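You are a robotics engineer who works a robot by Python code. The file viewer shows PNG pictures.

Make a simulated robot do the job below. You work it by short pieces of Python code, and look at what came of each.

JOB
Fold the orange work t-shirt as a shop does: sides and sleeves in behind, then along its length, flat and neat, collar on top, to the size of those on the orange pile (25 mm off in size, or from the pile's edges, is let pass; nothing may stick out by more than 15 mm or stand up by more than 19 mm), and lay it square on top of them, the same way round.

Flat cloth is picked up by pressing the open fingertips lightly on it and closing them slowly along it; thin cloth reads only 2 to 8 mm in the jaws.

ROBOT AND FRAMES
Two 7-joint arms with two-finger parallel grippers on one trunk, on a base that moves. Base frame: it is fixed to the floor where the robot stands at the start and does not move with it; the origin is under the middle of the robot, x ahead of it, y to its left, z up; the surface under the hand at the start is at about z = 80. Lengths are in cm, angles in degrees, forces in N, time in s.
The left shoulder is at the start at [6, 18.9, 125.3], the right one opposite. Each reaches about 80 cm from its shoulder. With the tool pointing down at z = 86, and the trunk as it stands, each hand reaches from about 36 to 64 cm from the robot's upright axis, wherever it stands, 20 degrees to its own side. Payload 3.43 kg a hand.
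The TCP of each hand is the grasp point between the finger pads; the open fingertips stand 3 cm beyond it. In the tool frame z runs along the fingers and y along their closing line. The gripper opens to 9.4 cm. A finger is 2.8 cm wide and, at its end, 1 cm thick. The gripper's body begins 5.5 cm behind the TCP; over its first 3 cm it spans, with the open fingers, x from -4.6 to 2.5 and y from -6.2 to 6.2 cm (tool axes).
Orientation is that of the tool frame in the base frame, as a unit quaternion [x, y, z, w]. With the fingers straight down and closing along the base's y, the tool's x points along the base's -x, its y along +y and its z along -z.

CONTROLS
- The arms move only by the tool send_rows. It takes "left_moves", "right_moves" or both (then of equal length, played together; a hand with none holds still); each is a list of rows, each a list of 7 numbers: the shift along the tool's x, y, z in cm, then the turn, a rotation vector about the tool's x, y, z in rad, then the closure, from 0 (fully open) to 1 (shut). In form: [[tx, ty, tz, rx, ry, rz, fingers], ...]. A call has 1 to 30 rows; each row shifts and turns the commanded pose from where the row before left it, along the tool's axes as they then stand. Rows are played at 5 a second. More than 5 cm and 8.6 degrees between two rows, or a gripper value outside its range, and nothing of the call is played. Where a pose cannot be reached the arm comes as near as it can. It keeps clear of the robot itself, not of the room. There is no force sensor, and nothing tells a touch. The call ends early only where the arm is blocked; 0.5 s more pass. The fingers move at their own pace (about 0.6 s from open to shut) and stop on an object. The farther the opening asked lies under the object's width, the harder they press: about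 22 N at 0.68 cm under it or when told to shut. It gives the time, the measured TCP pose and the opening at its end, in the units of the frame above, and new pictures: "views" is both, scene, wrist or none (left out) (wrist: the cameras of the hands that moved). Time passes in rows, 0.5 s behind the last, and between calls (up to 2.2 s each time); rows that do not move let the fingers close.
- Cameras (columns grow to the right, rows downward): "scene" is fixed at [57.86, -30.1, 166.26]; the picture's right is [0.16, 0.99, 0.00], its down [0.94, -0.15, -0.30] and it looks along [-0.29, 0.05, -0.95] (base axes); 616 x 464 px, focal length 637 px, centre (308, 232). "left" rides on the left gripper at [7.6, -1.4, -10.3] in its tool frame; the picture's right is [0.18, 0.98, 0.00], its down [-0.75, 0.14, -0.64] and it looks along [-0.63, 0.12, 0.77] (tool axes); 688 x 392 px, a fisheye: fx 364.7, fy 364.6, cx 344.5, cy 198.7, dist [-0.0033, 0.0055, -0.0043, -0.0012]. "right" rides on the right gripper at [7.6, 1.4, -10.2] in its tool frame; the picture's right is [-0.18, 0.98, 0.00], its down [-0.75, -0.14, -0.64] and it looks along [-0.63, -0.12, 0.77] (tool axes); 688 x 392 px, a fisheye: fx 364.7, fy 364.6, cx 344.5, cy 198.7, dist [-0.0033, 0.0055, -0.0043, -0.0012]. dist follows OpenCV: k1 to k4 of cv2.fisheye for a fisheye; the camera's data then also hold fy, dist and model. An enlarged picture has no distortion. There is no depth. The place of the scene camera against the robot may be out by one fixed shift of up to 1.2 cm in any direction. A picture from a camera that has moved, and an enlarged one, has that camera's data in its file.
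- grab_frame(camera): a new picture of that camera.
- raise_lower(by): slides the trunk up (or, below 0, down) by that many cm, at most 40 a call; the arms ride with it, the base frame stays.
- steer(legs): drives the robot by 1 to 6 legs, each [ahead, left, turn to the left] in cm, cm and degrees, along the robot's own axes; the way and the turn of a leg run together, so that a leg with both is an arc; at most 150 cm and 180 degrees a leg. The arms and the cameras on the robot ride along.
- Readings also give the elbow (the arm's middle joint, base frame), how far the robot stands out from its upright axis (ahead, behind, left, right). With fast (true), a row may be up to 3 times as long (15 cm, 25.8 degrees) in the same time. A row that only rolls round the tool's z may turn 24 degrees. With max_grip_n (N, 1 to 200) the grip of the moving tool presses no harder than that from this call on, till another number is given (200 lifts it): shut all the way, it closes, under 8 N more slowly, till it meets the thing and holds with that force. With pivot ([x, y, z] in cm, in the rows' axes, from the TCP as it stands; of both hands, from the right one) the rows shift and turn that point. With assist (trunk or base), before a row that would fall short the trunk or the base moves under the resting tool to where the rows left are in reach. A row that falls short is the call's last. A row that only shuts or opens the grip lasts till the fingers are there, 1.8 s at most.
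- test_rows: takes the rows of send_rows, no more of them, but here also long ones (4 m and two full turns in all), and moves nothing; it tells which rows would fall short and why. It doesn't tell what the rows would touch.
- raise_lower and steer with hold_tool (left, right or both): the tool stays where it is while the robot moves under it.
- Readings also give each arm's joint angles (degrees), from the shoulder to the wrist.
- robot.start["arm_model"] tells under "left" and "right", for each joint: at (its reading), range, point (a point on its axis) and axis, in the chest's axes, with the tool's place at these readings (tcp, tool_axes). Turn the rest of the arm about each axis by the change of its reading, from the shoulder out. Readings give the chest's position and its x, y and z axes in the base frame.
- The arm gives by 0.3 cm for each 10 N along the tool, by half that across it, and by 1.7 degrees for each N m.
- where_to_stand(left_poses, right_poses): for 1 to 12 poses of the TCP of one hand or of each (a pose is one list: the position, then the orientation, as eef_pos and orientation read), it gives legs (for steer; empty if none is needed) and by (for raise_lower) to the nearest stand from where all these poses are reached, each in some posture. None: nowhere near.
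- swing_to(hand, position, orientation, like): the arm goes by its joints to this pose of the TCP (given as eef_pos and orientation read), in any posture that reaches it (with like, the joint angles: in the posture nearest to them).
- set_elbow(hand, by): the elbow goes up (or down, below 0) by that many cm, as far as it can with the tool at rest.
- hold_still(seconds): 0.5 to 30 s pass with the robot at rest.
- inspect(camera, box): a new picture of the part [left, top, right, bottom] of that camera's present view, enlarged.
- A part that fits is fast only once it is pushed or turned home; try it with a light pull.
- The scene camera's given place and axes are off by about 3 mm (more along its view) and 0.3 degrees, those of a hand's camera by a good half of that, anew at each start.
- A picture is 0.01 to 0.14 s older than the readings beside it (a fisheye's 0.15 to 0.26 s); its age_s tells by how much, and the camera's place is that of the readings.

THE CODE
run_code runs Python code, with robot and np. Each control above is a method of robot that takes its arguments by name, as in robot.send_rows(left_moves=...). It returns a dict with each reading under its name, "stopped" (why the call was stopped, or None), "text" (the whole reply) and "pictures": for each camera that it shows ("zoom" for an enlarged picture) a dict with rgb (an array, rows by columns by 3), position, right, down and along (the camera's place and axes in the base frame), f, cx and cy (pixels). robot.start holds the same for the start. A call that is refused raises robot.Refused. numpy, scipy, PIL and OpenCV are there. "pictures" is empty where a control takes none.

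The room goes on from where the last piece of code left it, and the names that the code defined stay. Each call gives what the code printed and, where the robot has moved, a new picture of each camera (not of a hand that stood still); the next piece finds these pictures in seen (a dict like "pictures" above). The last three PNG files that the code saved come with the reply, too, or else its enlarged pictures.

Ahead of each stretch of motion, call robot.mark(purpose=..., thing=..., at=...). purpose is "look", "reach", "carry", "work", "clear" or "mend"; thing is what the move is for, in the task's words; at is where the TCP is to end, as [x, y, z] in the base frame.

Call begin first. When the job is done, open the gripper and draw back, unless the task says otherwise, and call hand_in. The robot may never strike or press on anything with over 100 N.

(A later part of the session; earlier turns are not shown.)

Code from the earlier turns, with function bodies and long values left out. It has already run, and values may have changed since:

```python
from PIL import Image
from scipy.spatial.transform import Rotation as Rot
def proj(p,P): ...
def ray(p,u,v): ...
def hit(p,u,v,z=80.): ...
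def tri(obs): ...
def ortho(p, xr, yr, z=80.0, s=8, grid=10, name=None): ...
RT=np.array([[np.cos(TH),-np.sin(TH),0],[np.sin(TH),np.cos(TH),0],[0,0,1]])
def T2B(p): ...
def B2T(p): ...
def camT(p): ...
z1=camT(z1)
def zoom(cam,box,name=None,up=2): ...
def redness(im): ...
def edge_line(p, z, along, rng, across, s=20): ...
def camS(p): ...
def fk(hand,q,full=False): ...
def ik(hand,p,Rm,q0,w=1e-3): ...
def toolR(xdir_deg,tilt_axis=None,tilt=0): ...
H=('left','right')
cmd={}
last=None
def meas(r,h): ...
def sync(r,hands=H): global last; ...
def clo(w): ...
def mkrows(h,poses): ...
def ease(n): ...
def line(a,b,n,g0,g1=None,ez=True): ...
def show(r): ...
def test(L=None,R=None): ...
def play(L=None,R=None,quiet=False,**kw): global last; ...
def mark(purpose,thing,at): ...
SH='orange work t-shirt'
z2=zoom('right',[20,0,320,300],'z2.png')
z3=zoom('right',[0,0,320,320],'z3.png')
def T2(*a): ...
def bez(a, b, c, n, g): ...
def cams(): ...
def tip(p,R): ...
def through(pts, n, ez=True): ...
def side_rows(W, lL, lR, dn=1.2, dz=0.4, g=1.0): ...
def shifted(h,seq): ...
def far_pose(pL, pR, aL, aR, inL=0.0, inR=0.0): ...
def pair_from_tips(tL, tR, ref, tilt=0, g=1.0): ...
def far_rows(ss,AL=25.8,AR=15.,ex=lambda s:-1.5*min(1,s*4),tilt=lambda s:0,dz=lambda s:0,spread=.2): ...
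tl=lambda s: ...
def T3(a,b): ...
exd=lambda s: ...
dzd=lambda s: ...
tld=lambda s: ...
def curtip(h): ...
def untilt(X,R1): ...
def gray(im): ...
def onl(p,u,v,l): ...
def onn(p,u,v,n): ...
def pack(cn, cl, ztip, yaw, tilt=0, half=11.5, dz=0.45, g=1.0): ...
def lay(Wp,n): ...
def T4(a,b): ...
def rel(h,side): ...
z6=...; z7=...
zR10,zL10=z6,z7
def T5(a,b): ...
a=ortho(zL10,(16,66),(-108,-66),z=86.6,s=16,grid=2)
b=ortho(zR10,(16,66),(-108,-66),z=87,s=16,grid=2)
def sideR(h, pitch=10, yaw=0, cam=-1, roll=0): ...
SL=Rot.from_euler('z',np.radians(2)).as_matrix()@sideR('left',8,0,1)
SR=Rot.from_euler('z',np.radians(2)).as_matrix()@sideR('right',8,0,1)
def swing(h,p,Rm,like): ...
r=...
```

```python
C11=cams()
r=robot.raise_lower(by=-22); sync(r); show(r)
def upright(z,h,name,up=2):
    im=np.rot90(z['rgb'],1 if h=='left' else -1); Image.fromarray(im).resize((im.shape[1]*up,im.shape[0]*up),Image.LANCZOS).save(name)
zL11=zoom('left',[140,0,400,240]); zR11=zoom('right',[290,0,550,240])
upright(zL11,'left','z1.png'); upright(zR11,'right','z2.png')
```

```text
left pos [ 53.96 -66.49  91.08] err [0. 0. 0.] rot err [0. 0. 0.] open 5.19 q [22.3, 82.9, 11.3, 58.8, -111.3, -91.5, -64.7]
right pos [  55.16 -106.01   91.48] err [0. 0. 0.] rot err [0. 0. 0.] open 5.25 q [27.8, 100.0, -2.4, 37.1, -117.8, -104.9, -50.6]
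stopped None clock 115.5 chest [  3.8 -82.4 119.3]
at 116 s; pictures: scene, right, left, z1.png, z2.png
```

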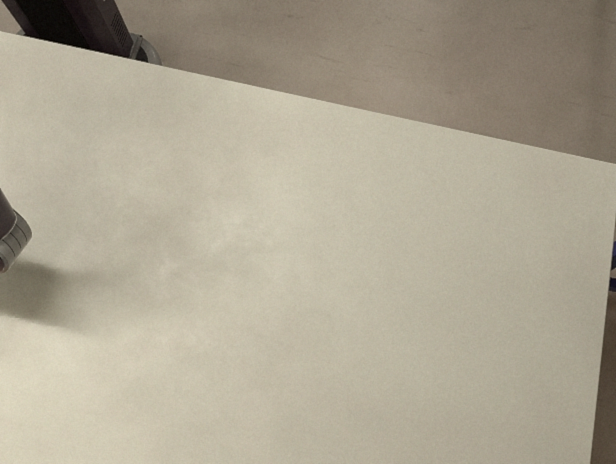

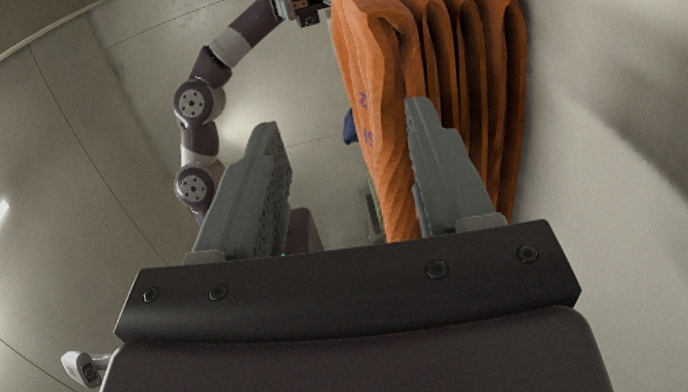

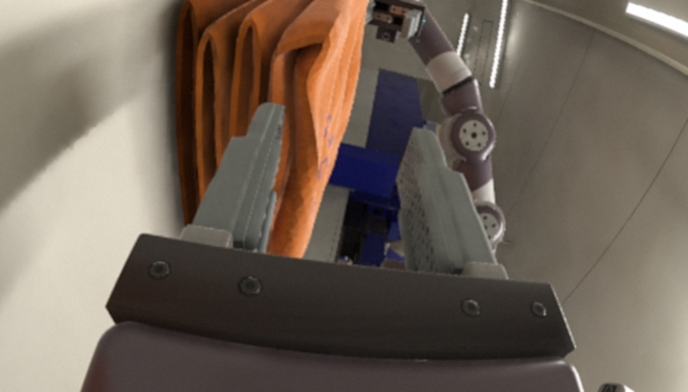

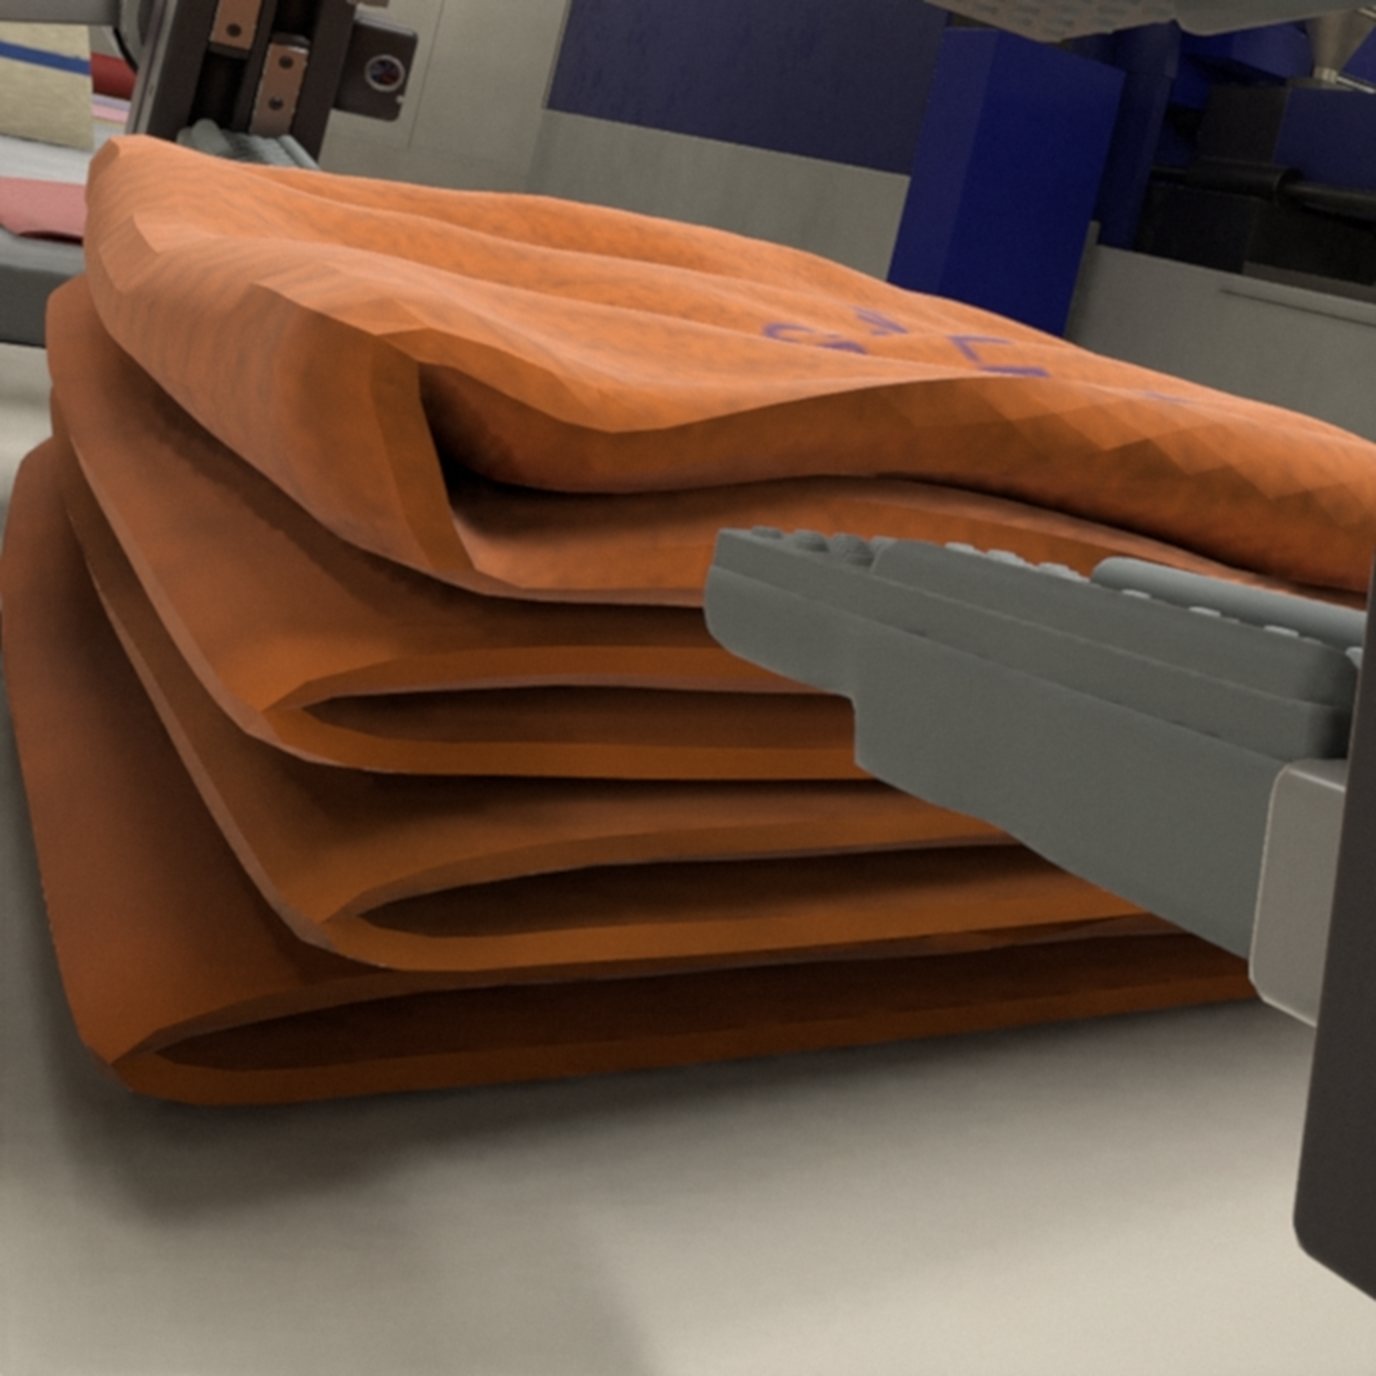

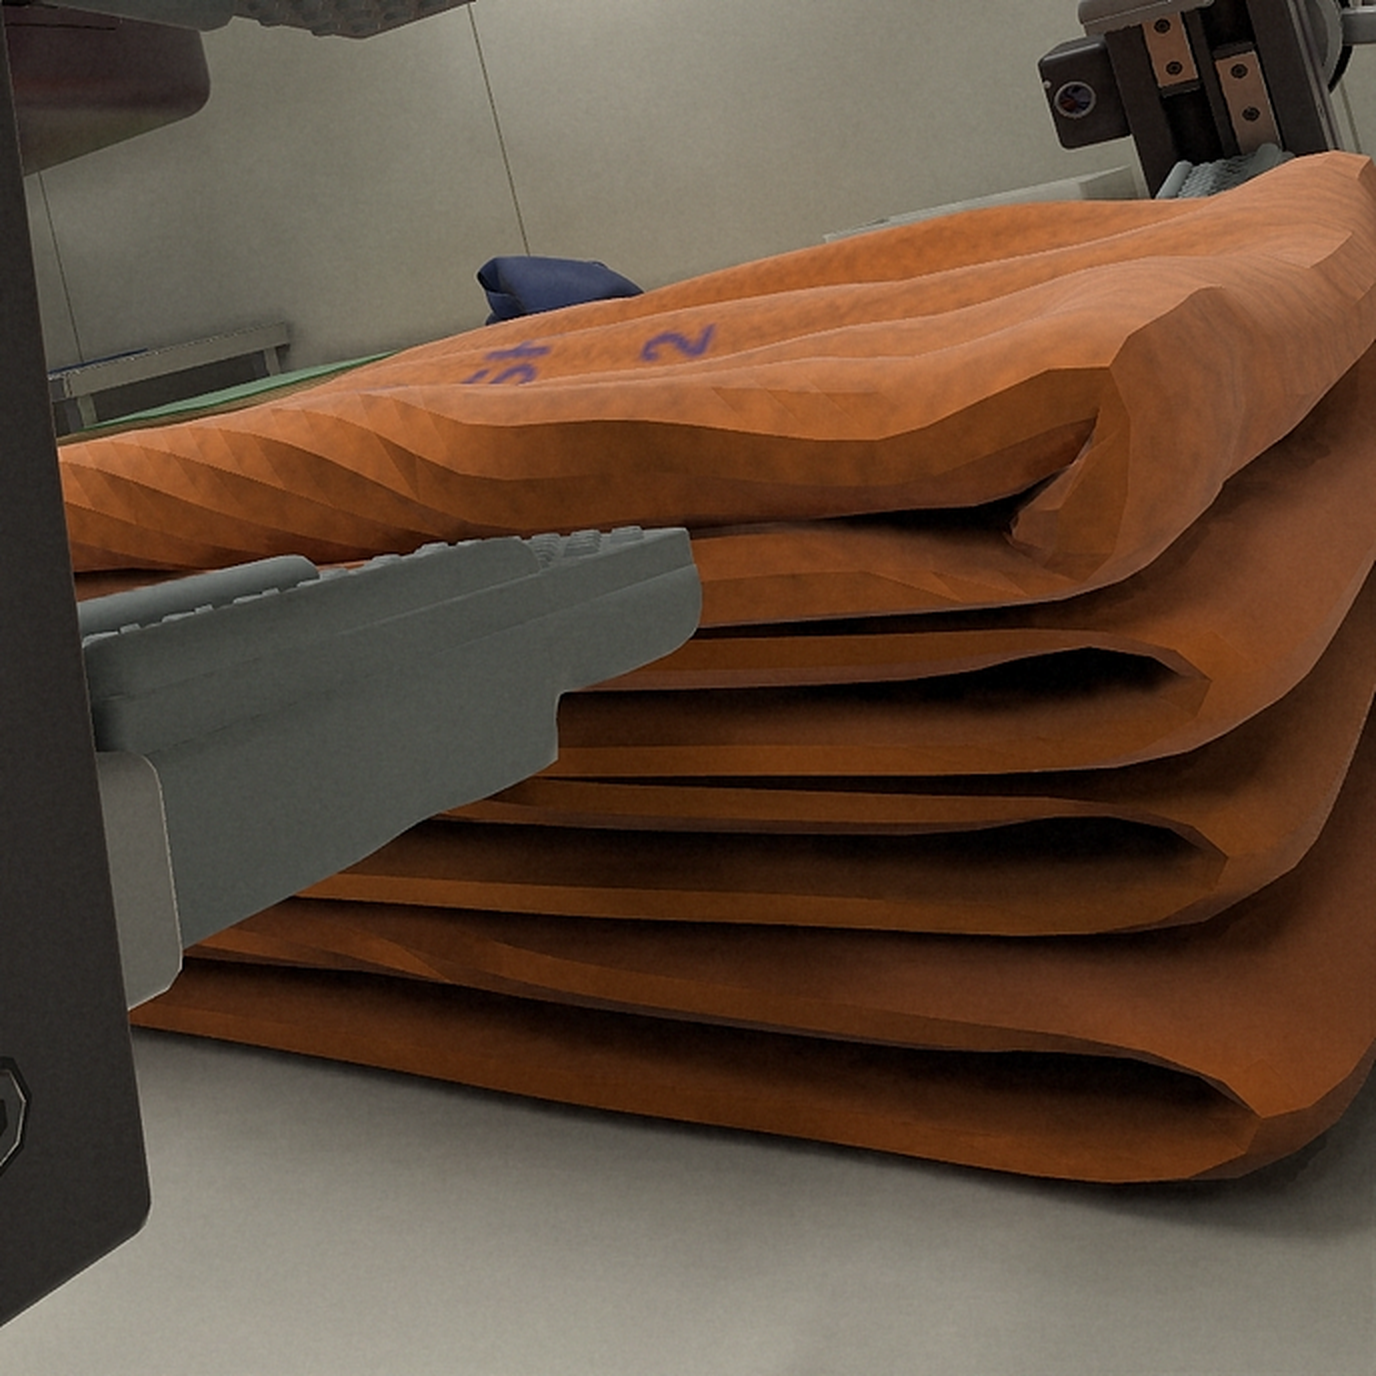

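```python
def unrot(h,u,v,N=688,up=2):
    u/=up; v/=up
    return (N-v,u) if h=='left' else (v,N-u)
def onl_(z,h,u,v,l): return onl(z,*unrot(h,u,v),l)
print('LEFT')
for nm,(u,v),l in (('top corner',(418,362),-73.3),('low corner',(475,570),-73.0),('low lip a',(540,590),-72.8),('low lip b',(690,590),-72.7),('upper lip a',(540,405),-73.0),('upper lip b',(620,432),-73.0),('upper lip c',(850,388),-73.4),('groove a',(460,480),-74.5),('groove b',(600,490),-74.2),('groove c',(870,477),-73.8),('pile top',(560,648),-72.4)):
    print(nm,onl_(zL11,'left',u,v,l),onl_(zL11,'left',u,v,l-1))
print('RIGHT')
for nm,(u,v),l in (('top corner',(1110,368),-99.2),('low corner',(1085,585),-99.2),('low lip a',(1000,585),-99.3),('low lip b',(860,572),-99.4),('upper lip a',(1000,395),-99.3),('upper lip b',(870,440),-99.3),('upper lip c',(620,420),-99.5),('groove a',(1010,515),-98.3),('groove b',(850,517),-98.5),('groove c',(700,528),-98.8),('pile top',(900,632),-99.3)):
    print(nm,onl_(zR11,'right',u,v,l),onl_(zR11,'right',u,v,l+1))
for h in H:
    p,Rm=meas(last,h); w=last[h+'_opening']/2; sy=-np.sign(Rm[2,1])
    print(h,'lower tip, upper face:',[(p+Rm@np.array([x,sy*w,3])).round(2) for x in(1.4,-1.4)])
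print(onl_(zL11,'left',719,530,-69.1),onl_(zR11,'right',688,529,-103.35))
print('tri L top corner',tri([(zL11,*unrot('left',418,362)),(zL10,1083/2,626/2)]))
print('tri R top corner',tri([(zR11,*unrot('right',1110,368)),(zR10,256/2,577/2)]))
```

```text
LEFT
top corner [ 56.9 -73.3  88.5] [ 56.6 -74.3  88.3]
low corner [ 55.9 -73.   86.4] [ 55.6 -74.   86.1]
low lip a [ 55.2 -72.8  86.2] [ 54.8 -73.8  86. ]
low lip b [ 53.5 -72.7  86.4] [ 53.1 -73.7  86.1]
upper lip a [ 55.6 -73.   88.2] [ 55.3 -74.   88.1]
upper lip b [ 54.7 -73.   88.1] [ 54.3 -74.   87.9]
upper lip c [ 51.7 -73.4  88.9] [ 51.2 -74.4  88.8]
groove a [ 55.8 -74.5  87. ] [ 55.5 -75.5  86.8]
groove b [ 54.3 -74.2  87.1] [ 53.9 -75.2  86.9]
groove c [ 50.9 -73.8  87.8] [ 50.4 -74.8  87.6]
pile top [ 55.  -72.4  85.7] [ 54.6 -73.4  85.4]
RIGHT
top corner [ 59.1 -99.2  88.6] [ 58.8 -98.2  88.4]
low corner [ 58.4 -99.2  86.4] [ 58.1 -98.2  86.1]
low lip a [ 57.6 -99.3  86.5] [ 57.3 -98.3  86.2]
low lip b [ 56.2 -99.4  86.7] [ 55.8 -98.4  86.5]
upper lip a [ 58.  -99.3  88.5] [ 57.7 -98.3  88.3]
upper lip b [ 56.6 -99.3  88.2] [ 56.2 -98.3  88. ]
upper lip c [ 53.8 -99.5  88.8] [ 53.3 -98.5  88.6]
groove a [ 57.6 -98.3  87. ] [ 57.2 -97.3  86.7]
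groove b [ 55.9 -98.5  87.1] [ 55.5 -97.5  86.9]
groove c [ 54.2 -98.8  87.2] [ 53.6 -97.8  87. ]
pile top [ 56.5 -99.3  86. ] [ 56.1 -98.3  85.7]
left lower tip, upper face: [array([ 55.45, -69.03,  88.08]), array([ 52.65, -69.13,  88.09])]
right lower tip, upper face: [array([  56.46, -103.36,   88.46]), array([  53.66, -103.46,   88.46])]
[ 55.  -69.1  88. ] [  56.4 -103.4   88.3]
tri L top corner (array([ 57.24817864, -72.45932636,  88.69107455]), [array([ 6.3, -7.1]), array([-1.9, -1.5])])
tri R top corner (array([ 58.91162433, -99.37645198,  88.50846791]), [array([ 8.1, 10.3]), array([-2.7,  1.9])])
at 116 s; pictures: none, as the robot has not moved
```

```python
OW=5.2
def side_pose(h,n,l,z,Rm,w=OW,g=None):
    # (n,l,z): middle of the lower fingertip's upper (inner) edge
    sy=-np.sign(Rm[2,1]); return (np.array([n,l,z])-Rm@np.array([0,sy*w/2,3]),Rm,clo(w) if g is None else g)
def lowtip(h,w=OW):
    p,Rm=cmd[h]; sy=-np.sign(Rm[2,1]); return p+Rm@np.array([0,sy*w/2,3])
EL,ER=-72.9,-99.3
WL=through([lowtip('left'),[54.3,EL+1.2,87.7],[54.3,EL-.3,87.65],[54.3,EL-1.3,87.9],[54.3,EL-2.5,88.3]],12)
WR=through([lowtip('right'),[56.0,ER-1.2,87.9],[56.05,ER+.3,87.85],[56.05,ER+1.3,88.1],[56.0,ER+2.5,88.5]],12)
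L=[side_pose('left',*w,SL) for w in WL]; R=[side_pose('right',*w,SR) for w in WR]
t=test(L,R);print(t)
if t.startswith('every'):
    mark('mend',SH+': slip a finger into the fold',R[-1][0])
    r=play(L,R)
    zL12=zoom('left',[140,0,400,240]); zR12=zoom('right',[290,0,550,240])
    upright(zL12,'left','z1.png'); upright(zR12,'right','z2.png')
```

```text
every row is in reach
left pos [ 54.2  -72.77  91.25] err [-0.01  0.02 -0.04] rot err [-0.  -0.4 -0. ] open 5.19 q [14.8, 79.4, 14.4, 63.3, -104.3, -87.5, -68.1]
right pos [ 56.04 -99.4   91.45] err [-0.05  0.01 -0.04] rot err [-0.1  0.   0. ] open 5.25 q [20.7, 92.2, 3.4, 46.6, -113.5, -97.4, -55.6]
stopped None clock 118.3 chest [  3.8 -82.4 119.3]
at 118 s; pictures: scene, right, left, z1.png, z2.png
```

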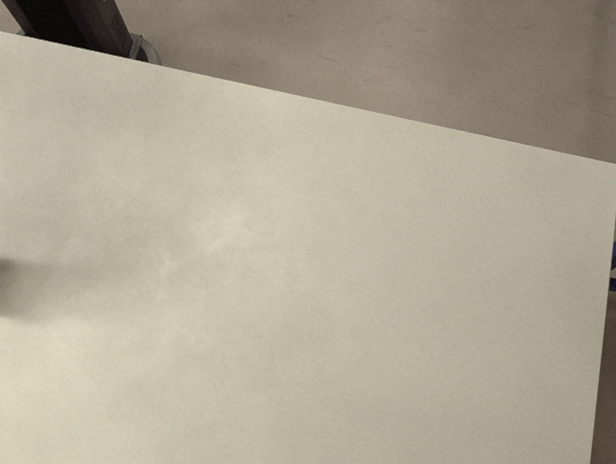

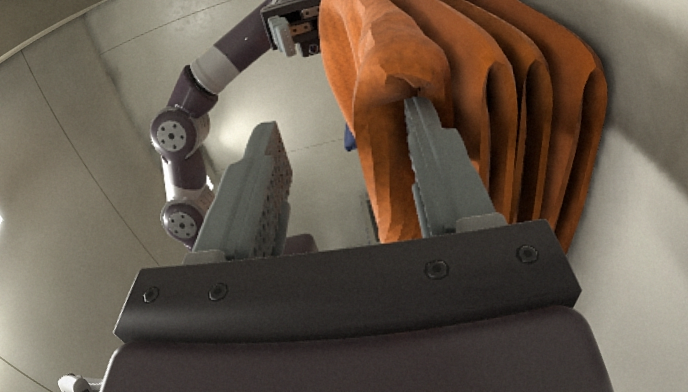

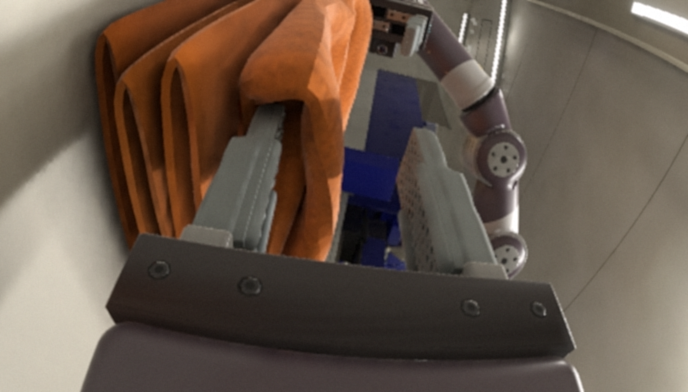

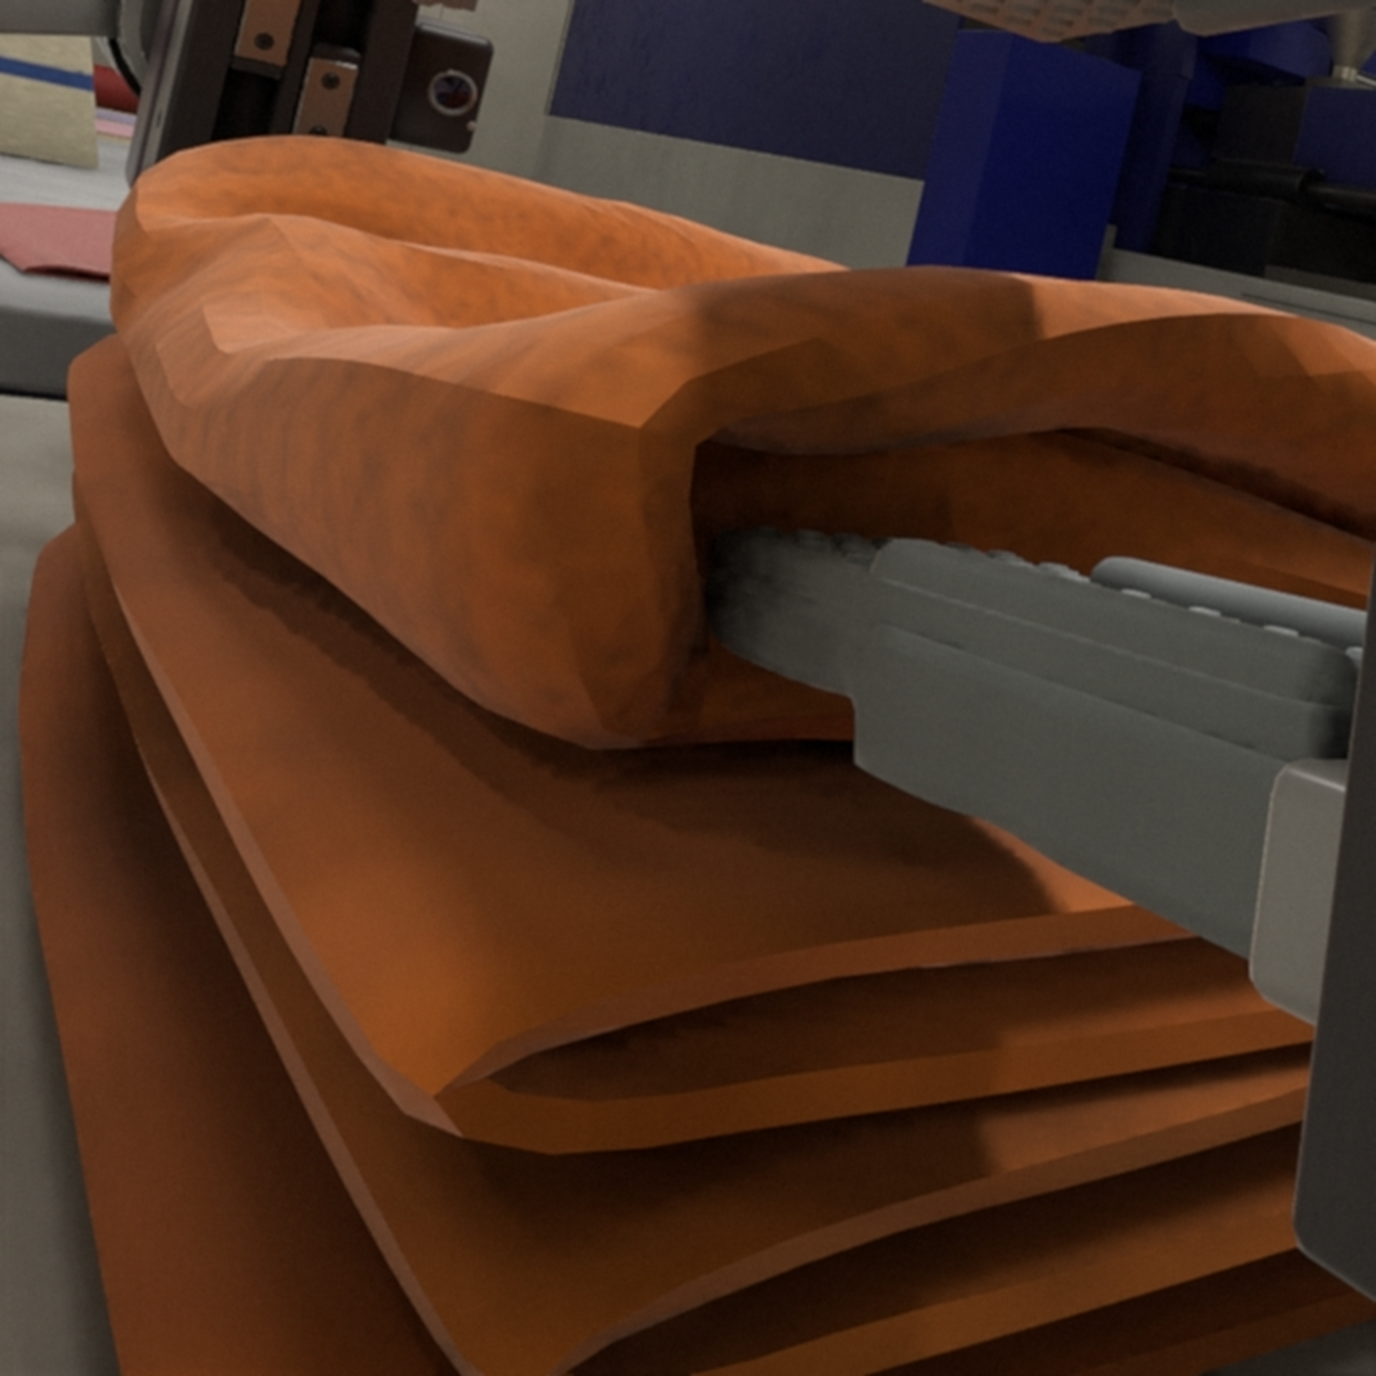

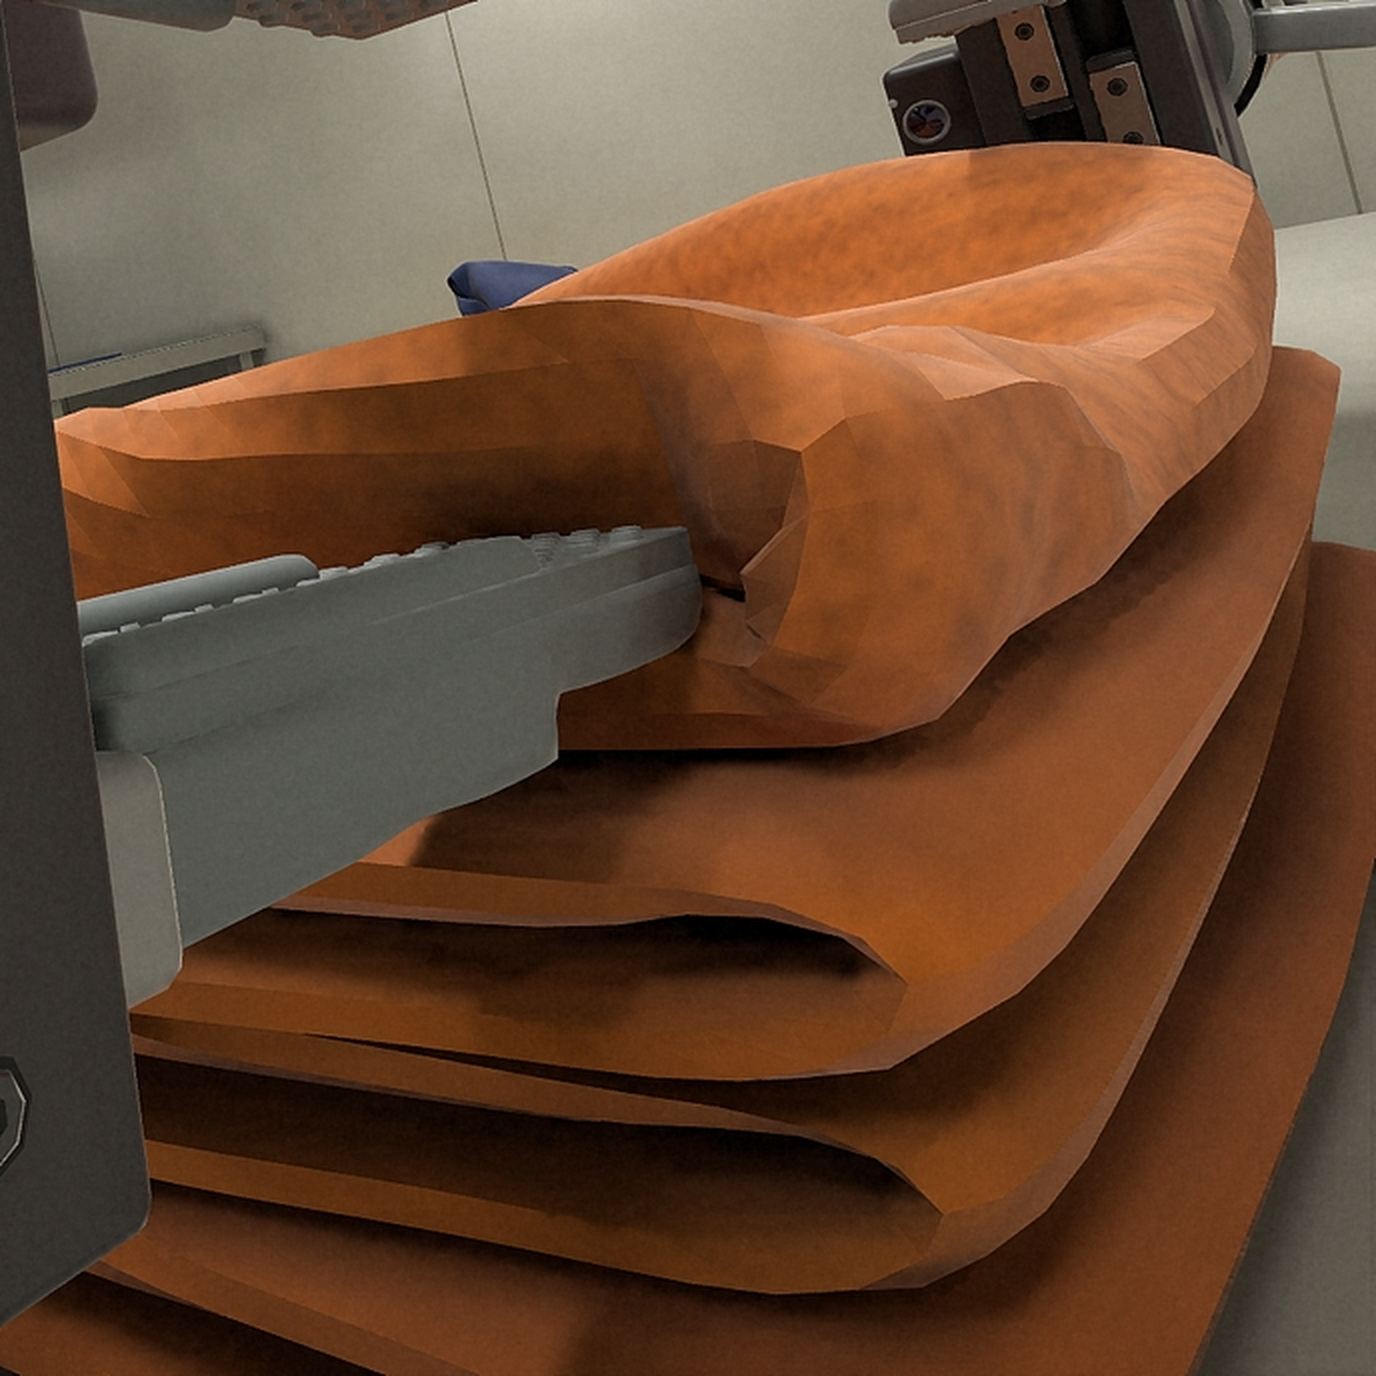

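```python
WL=through([lowtip('left'),[54.3,EL-1.2,88.3],[54.3,EL+.2,88.4]],5)
mark('mend',SH+': slip a finger into the fold',side_pose('left',*WL[-1],SL)[0])
r=play([side_pose('left',*w,SL) for w in WL],None)
zL13=zoom('left',[140,0,400,240]); zR13=zoom('right',[290,0,550,240])
upright(zL13,'left','z1.png'); upright(zR13,'right','z2.png')
```

```text
left pos [ 54.18 -70.07  91.33] err [-0.03  0.02 -0.06] rot err [-0.2 -0.4 -0. ] open 5.19 q [18.1, 80.5, 13.5, 61.4, -107.3, -89.3, -66.8]
right pos [ 56.03 -99.42  91.44] err [-0.06 -0.02 -0.05] rot err [-0.1  0.   0. ] open 5.25 q [20.8, 92.2, 3.4, 46.6, -113.5, -97.4, -55.5]
stopped None clock 119.9 chest [  3.8 -82.4 119.3]
at 120 s; pictures: scene, left, z1.png, z2.png
```

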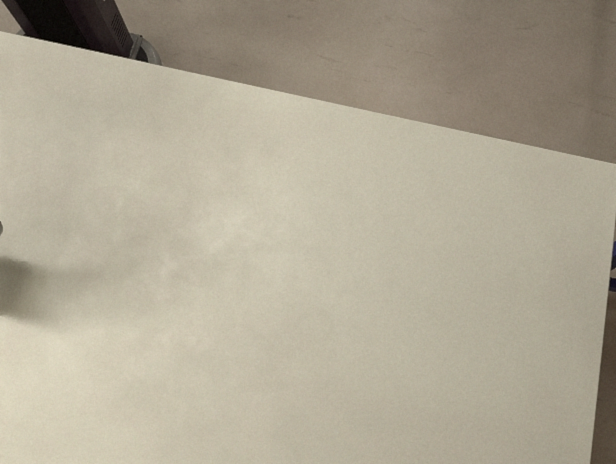

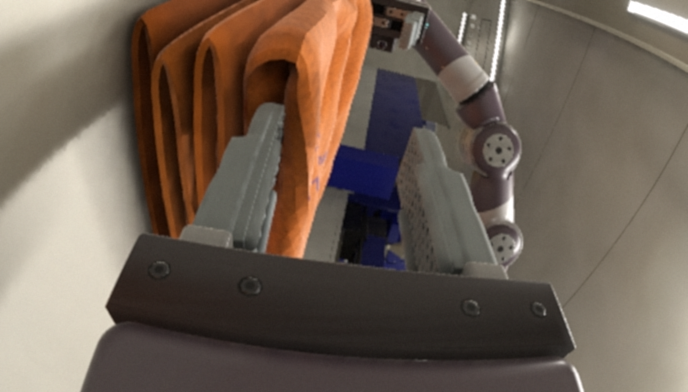

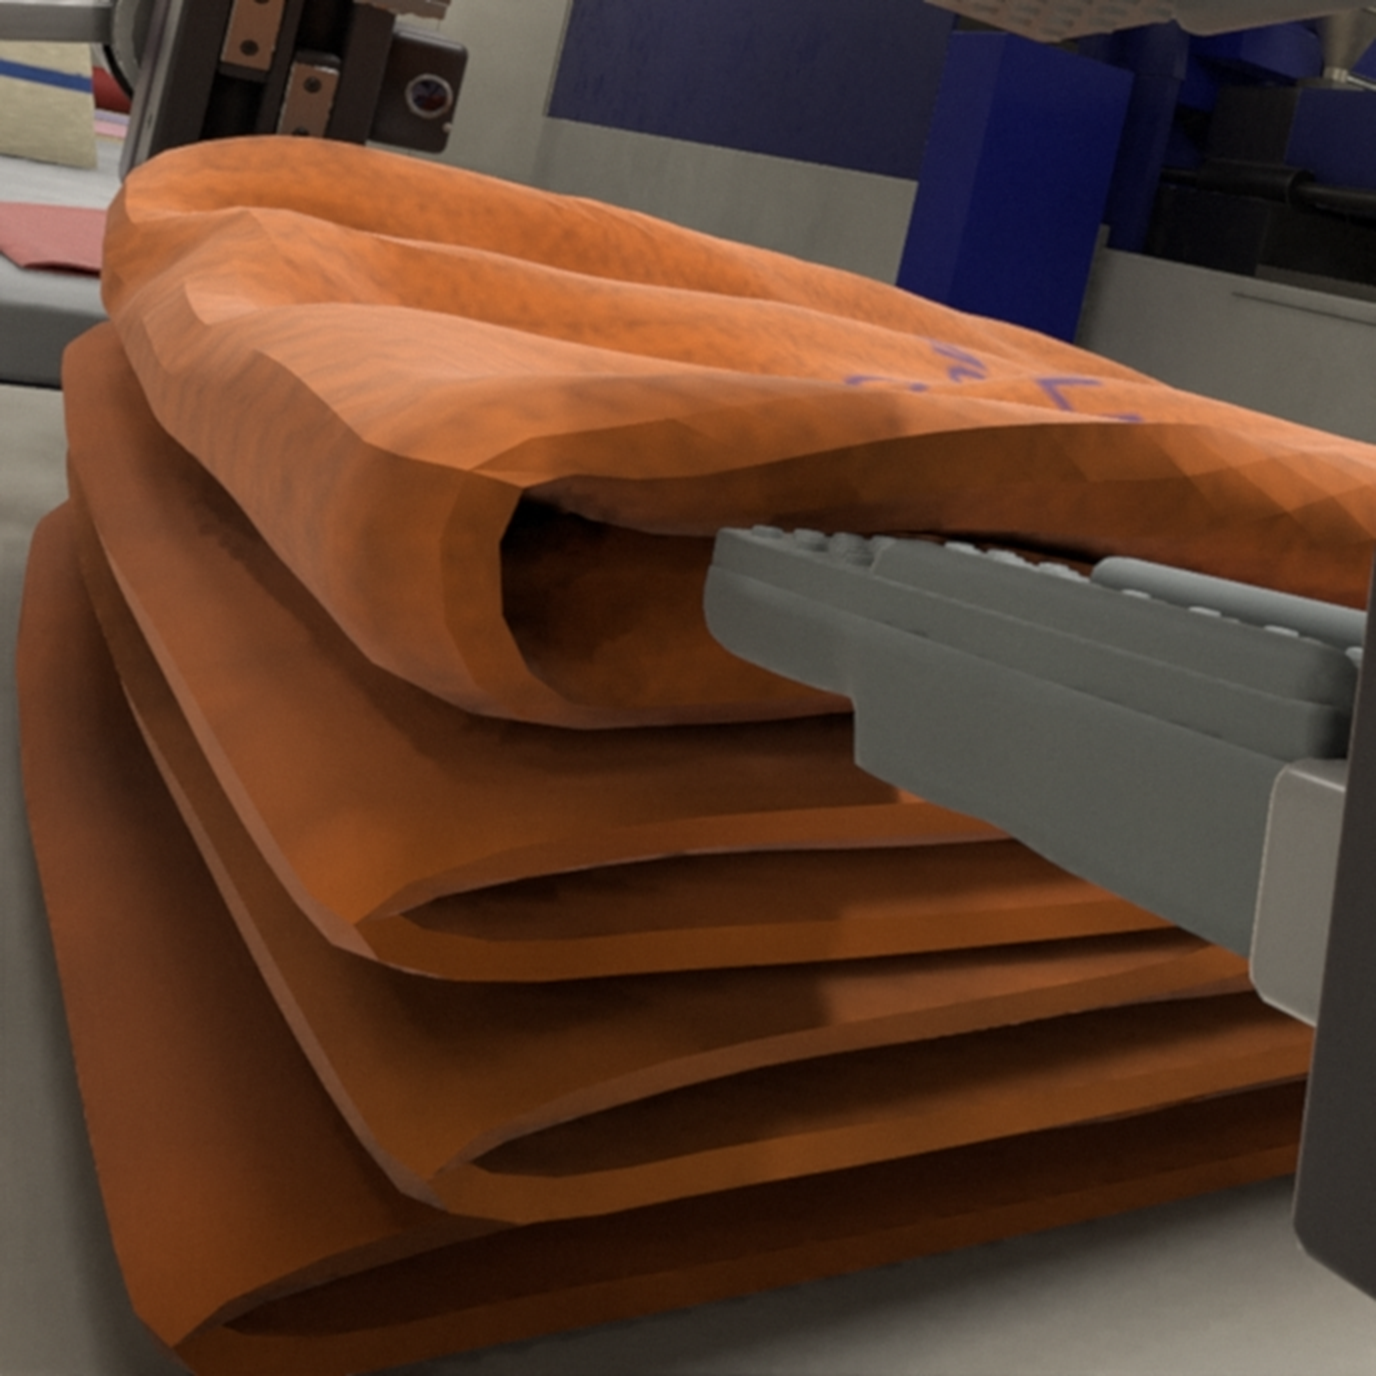

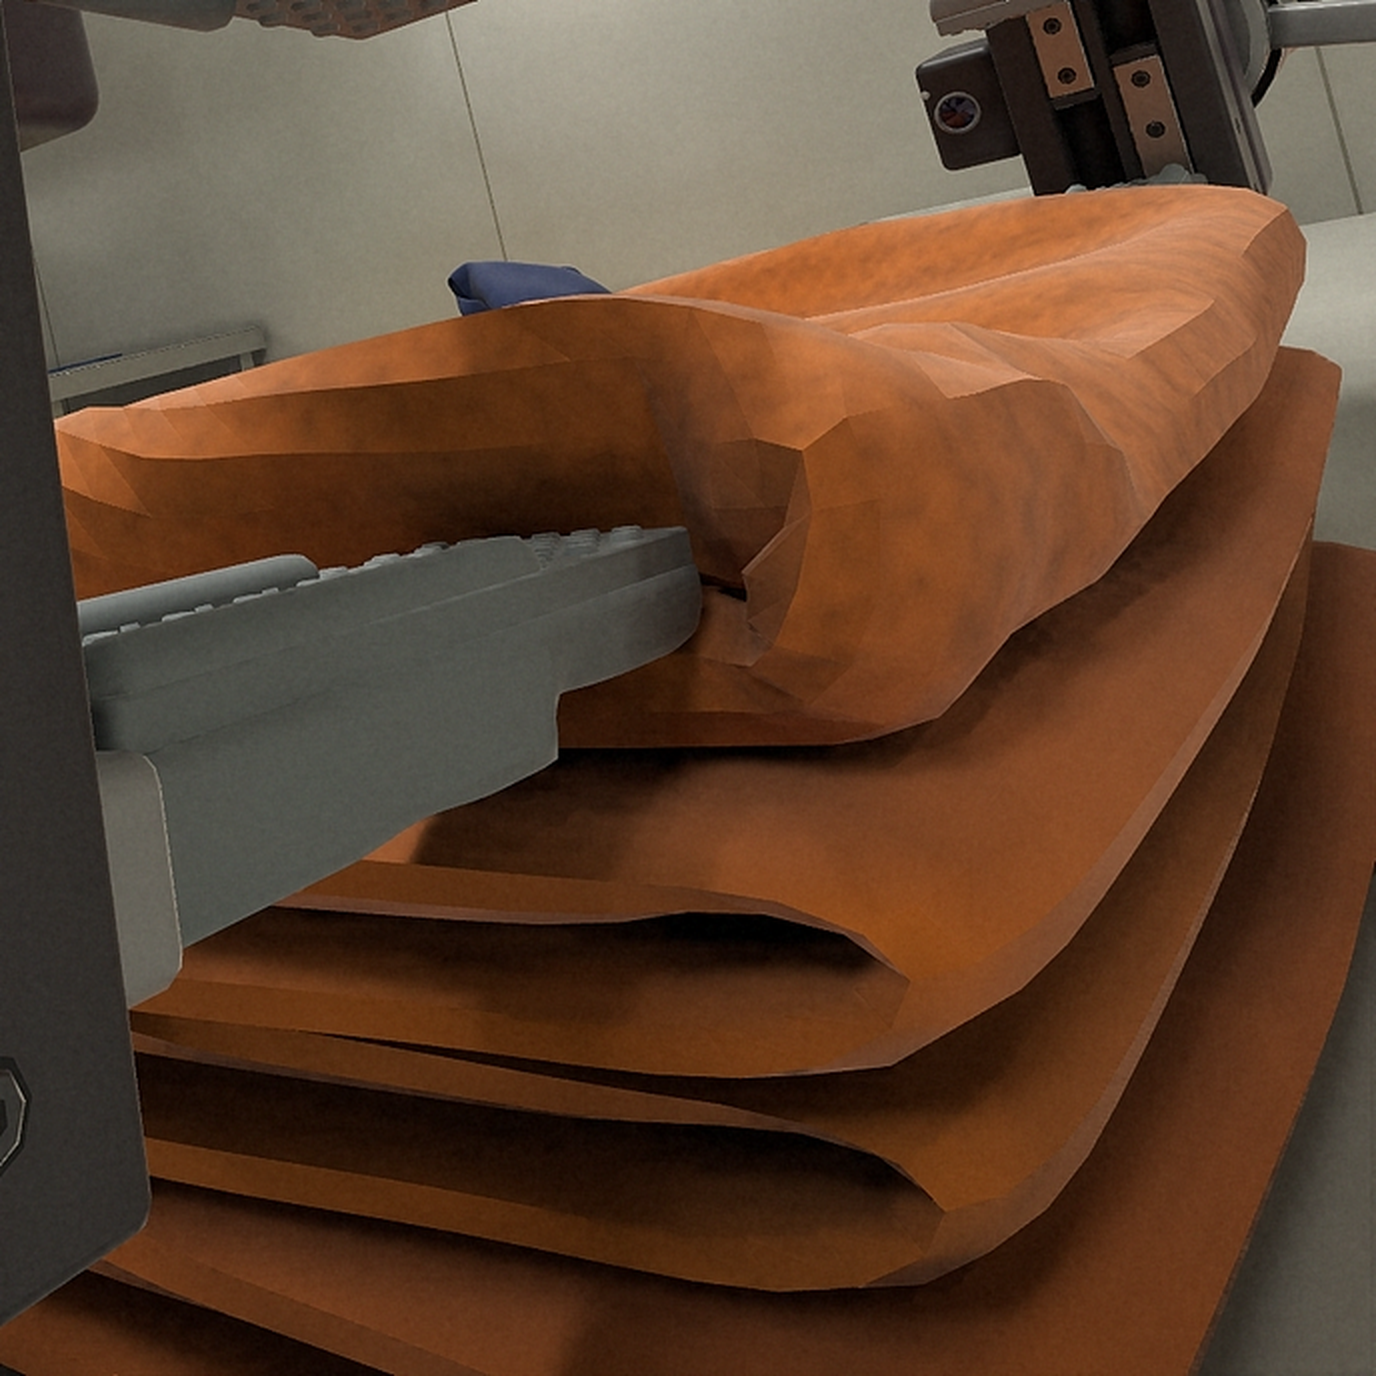

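```python
WL=through([lowtip('left'),[54.3,EL-1.2,88.2],[54.3,EL-2.8,88.3]],6)
r=play([side_pose('left',*w,SL) for w in WL],None)
zL13=zoom('left',[140,0,400,240]); upright(zL13,'left','z1.png')
```

```text
left pos [ 54.23 -73.07  91.2 ] err [ 0.02  0.02 -0.09] rot err [-0.1 -0.2  0. ] open 5.19 q [14.4, 79.3, 14.8, 63.0, -104.0, -87.4, -68.1]
right pos [ 56.03 -99.43  91.43] err [-0.06 -0.02 -0.06] rot err [-0.1  0.   0. ] open 5.25 q [20.8, 92.2, 3.4, 46.6, -113.5, -97.4, -55.5]
stopped None clock 121.5 chest [  3.8 -82.4 119.3]
at 122 s; pictures: scene, left, z1.png
```

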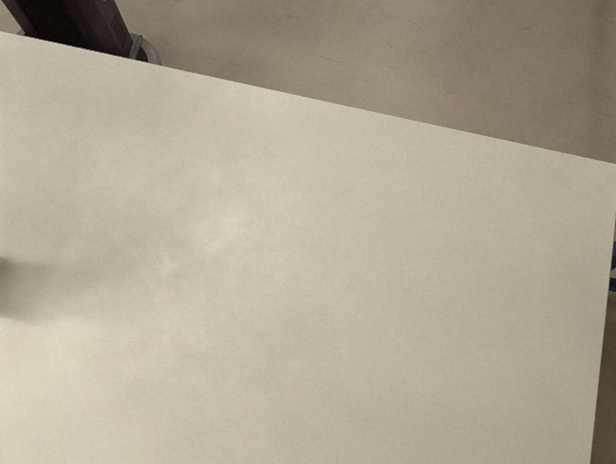

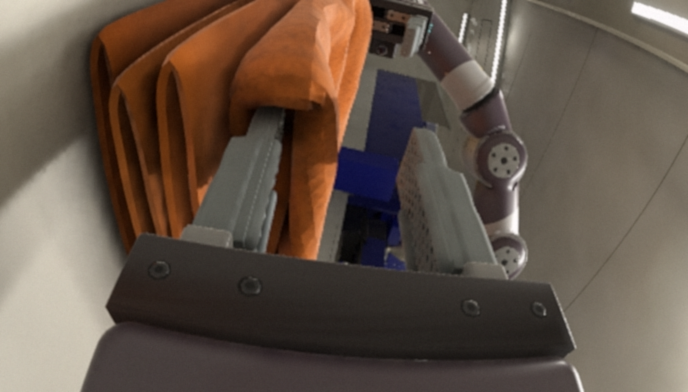

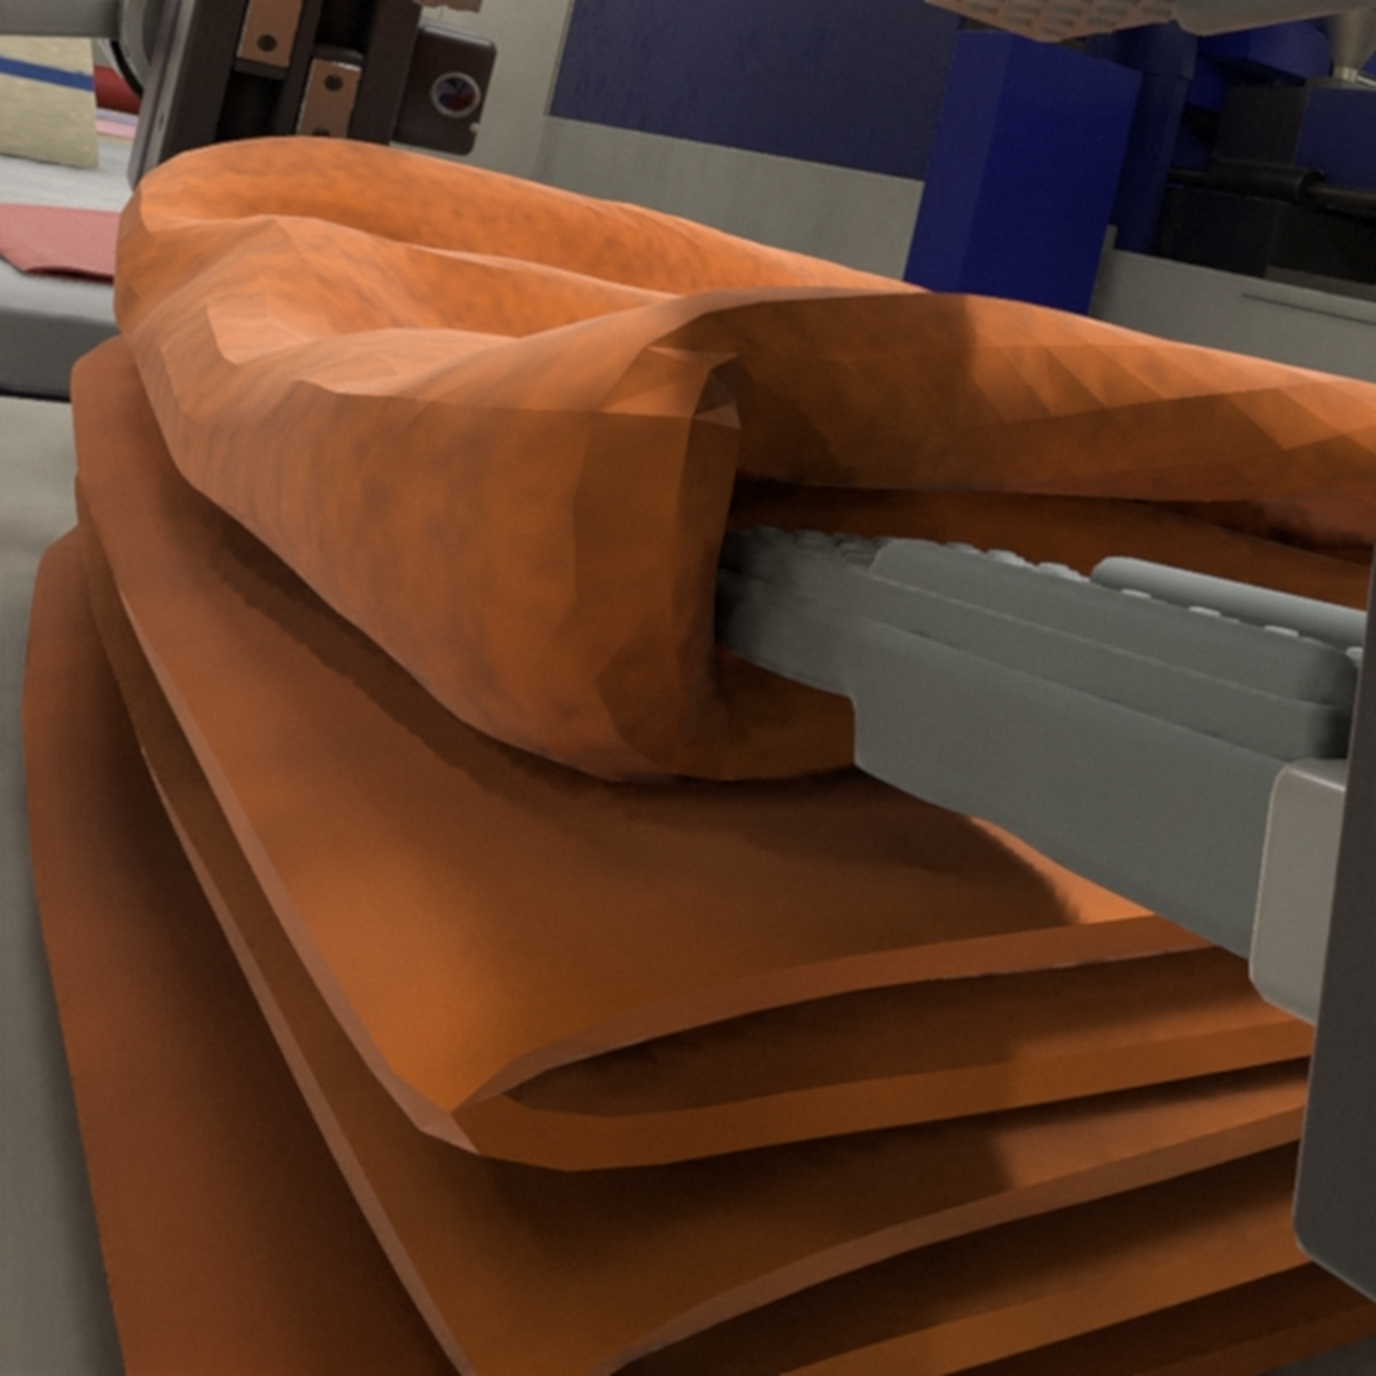

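```python
WL=[[54.3,EL-1.8,88.3],[54.3,EL-.8,88.35],[54.3,EL-.3,88.7],[54.3,EL-.5,88.9],[54.3,EL-1.3,88.9],[54.3,EL-2.1,88.9],[54.3,EL-2.8,88.9]]
r=play([side_pose('left',*w,SL) for w in WL],None)
zL13=zoom('left',[140,0,400,240]); upright(zL13,'left','z1.png')
```

```text
left pos [ 54.19 -73.09  91.84] err [-0.02  0.   -0.05] rot err [-0.1 -0.4  0. ] open 5.19 q [14.4, 77.8, 15.5, 64.0, -103.9, -87.3, -68.2]
right pos [ 56.03 -99.43  91.44] err [-0.06 -0.02 -0.05] rot err [-0.1  0.   0. ] open 5.25 q [20.8, 92.2, 3.4, 46.6, -113.5, -97.4, -55.5]
stopped None clock 123.6 chest [  3.8 -82.4 119.3]
at 124 s; pictures: scene, left, z1.png
```

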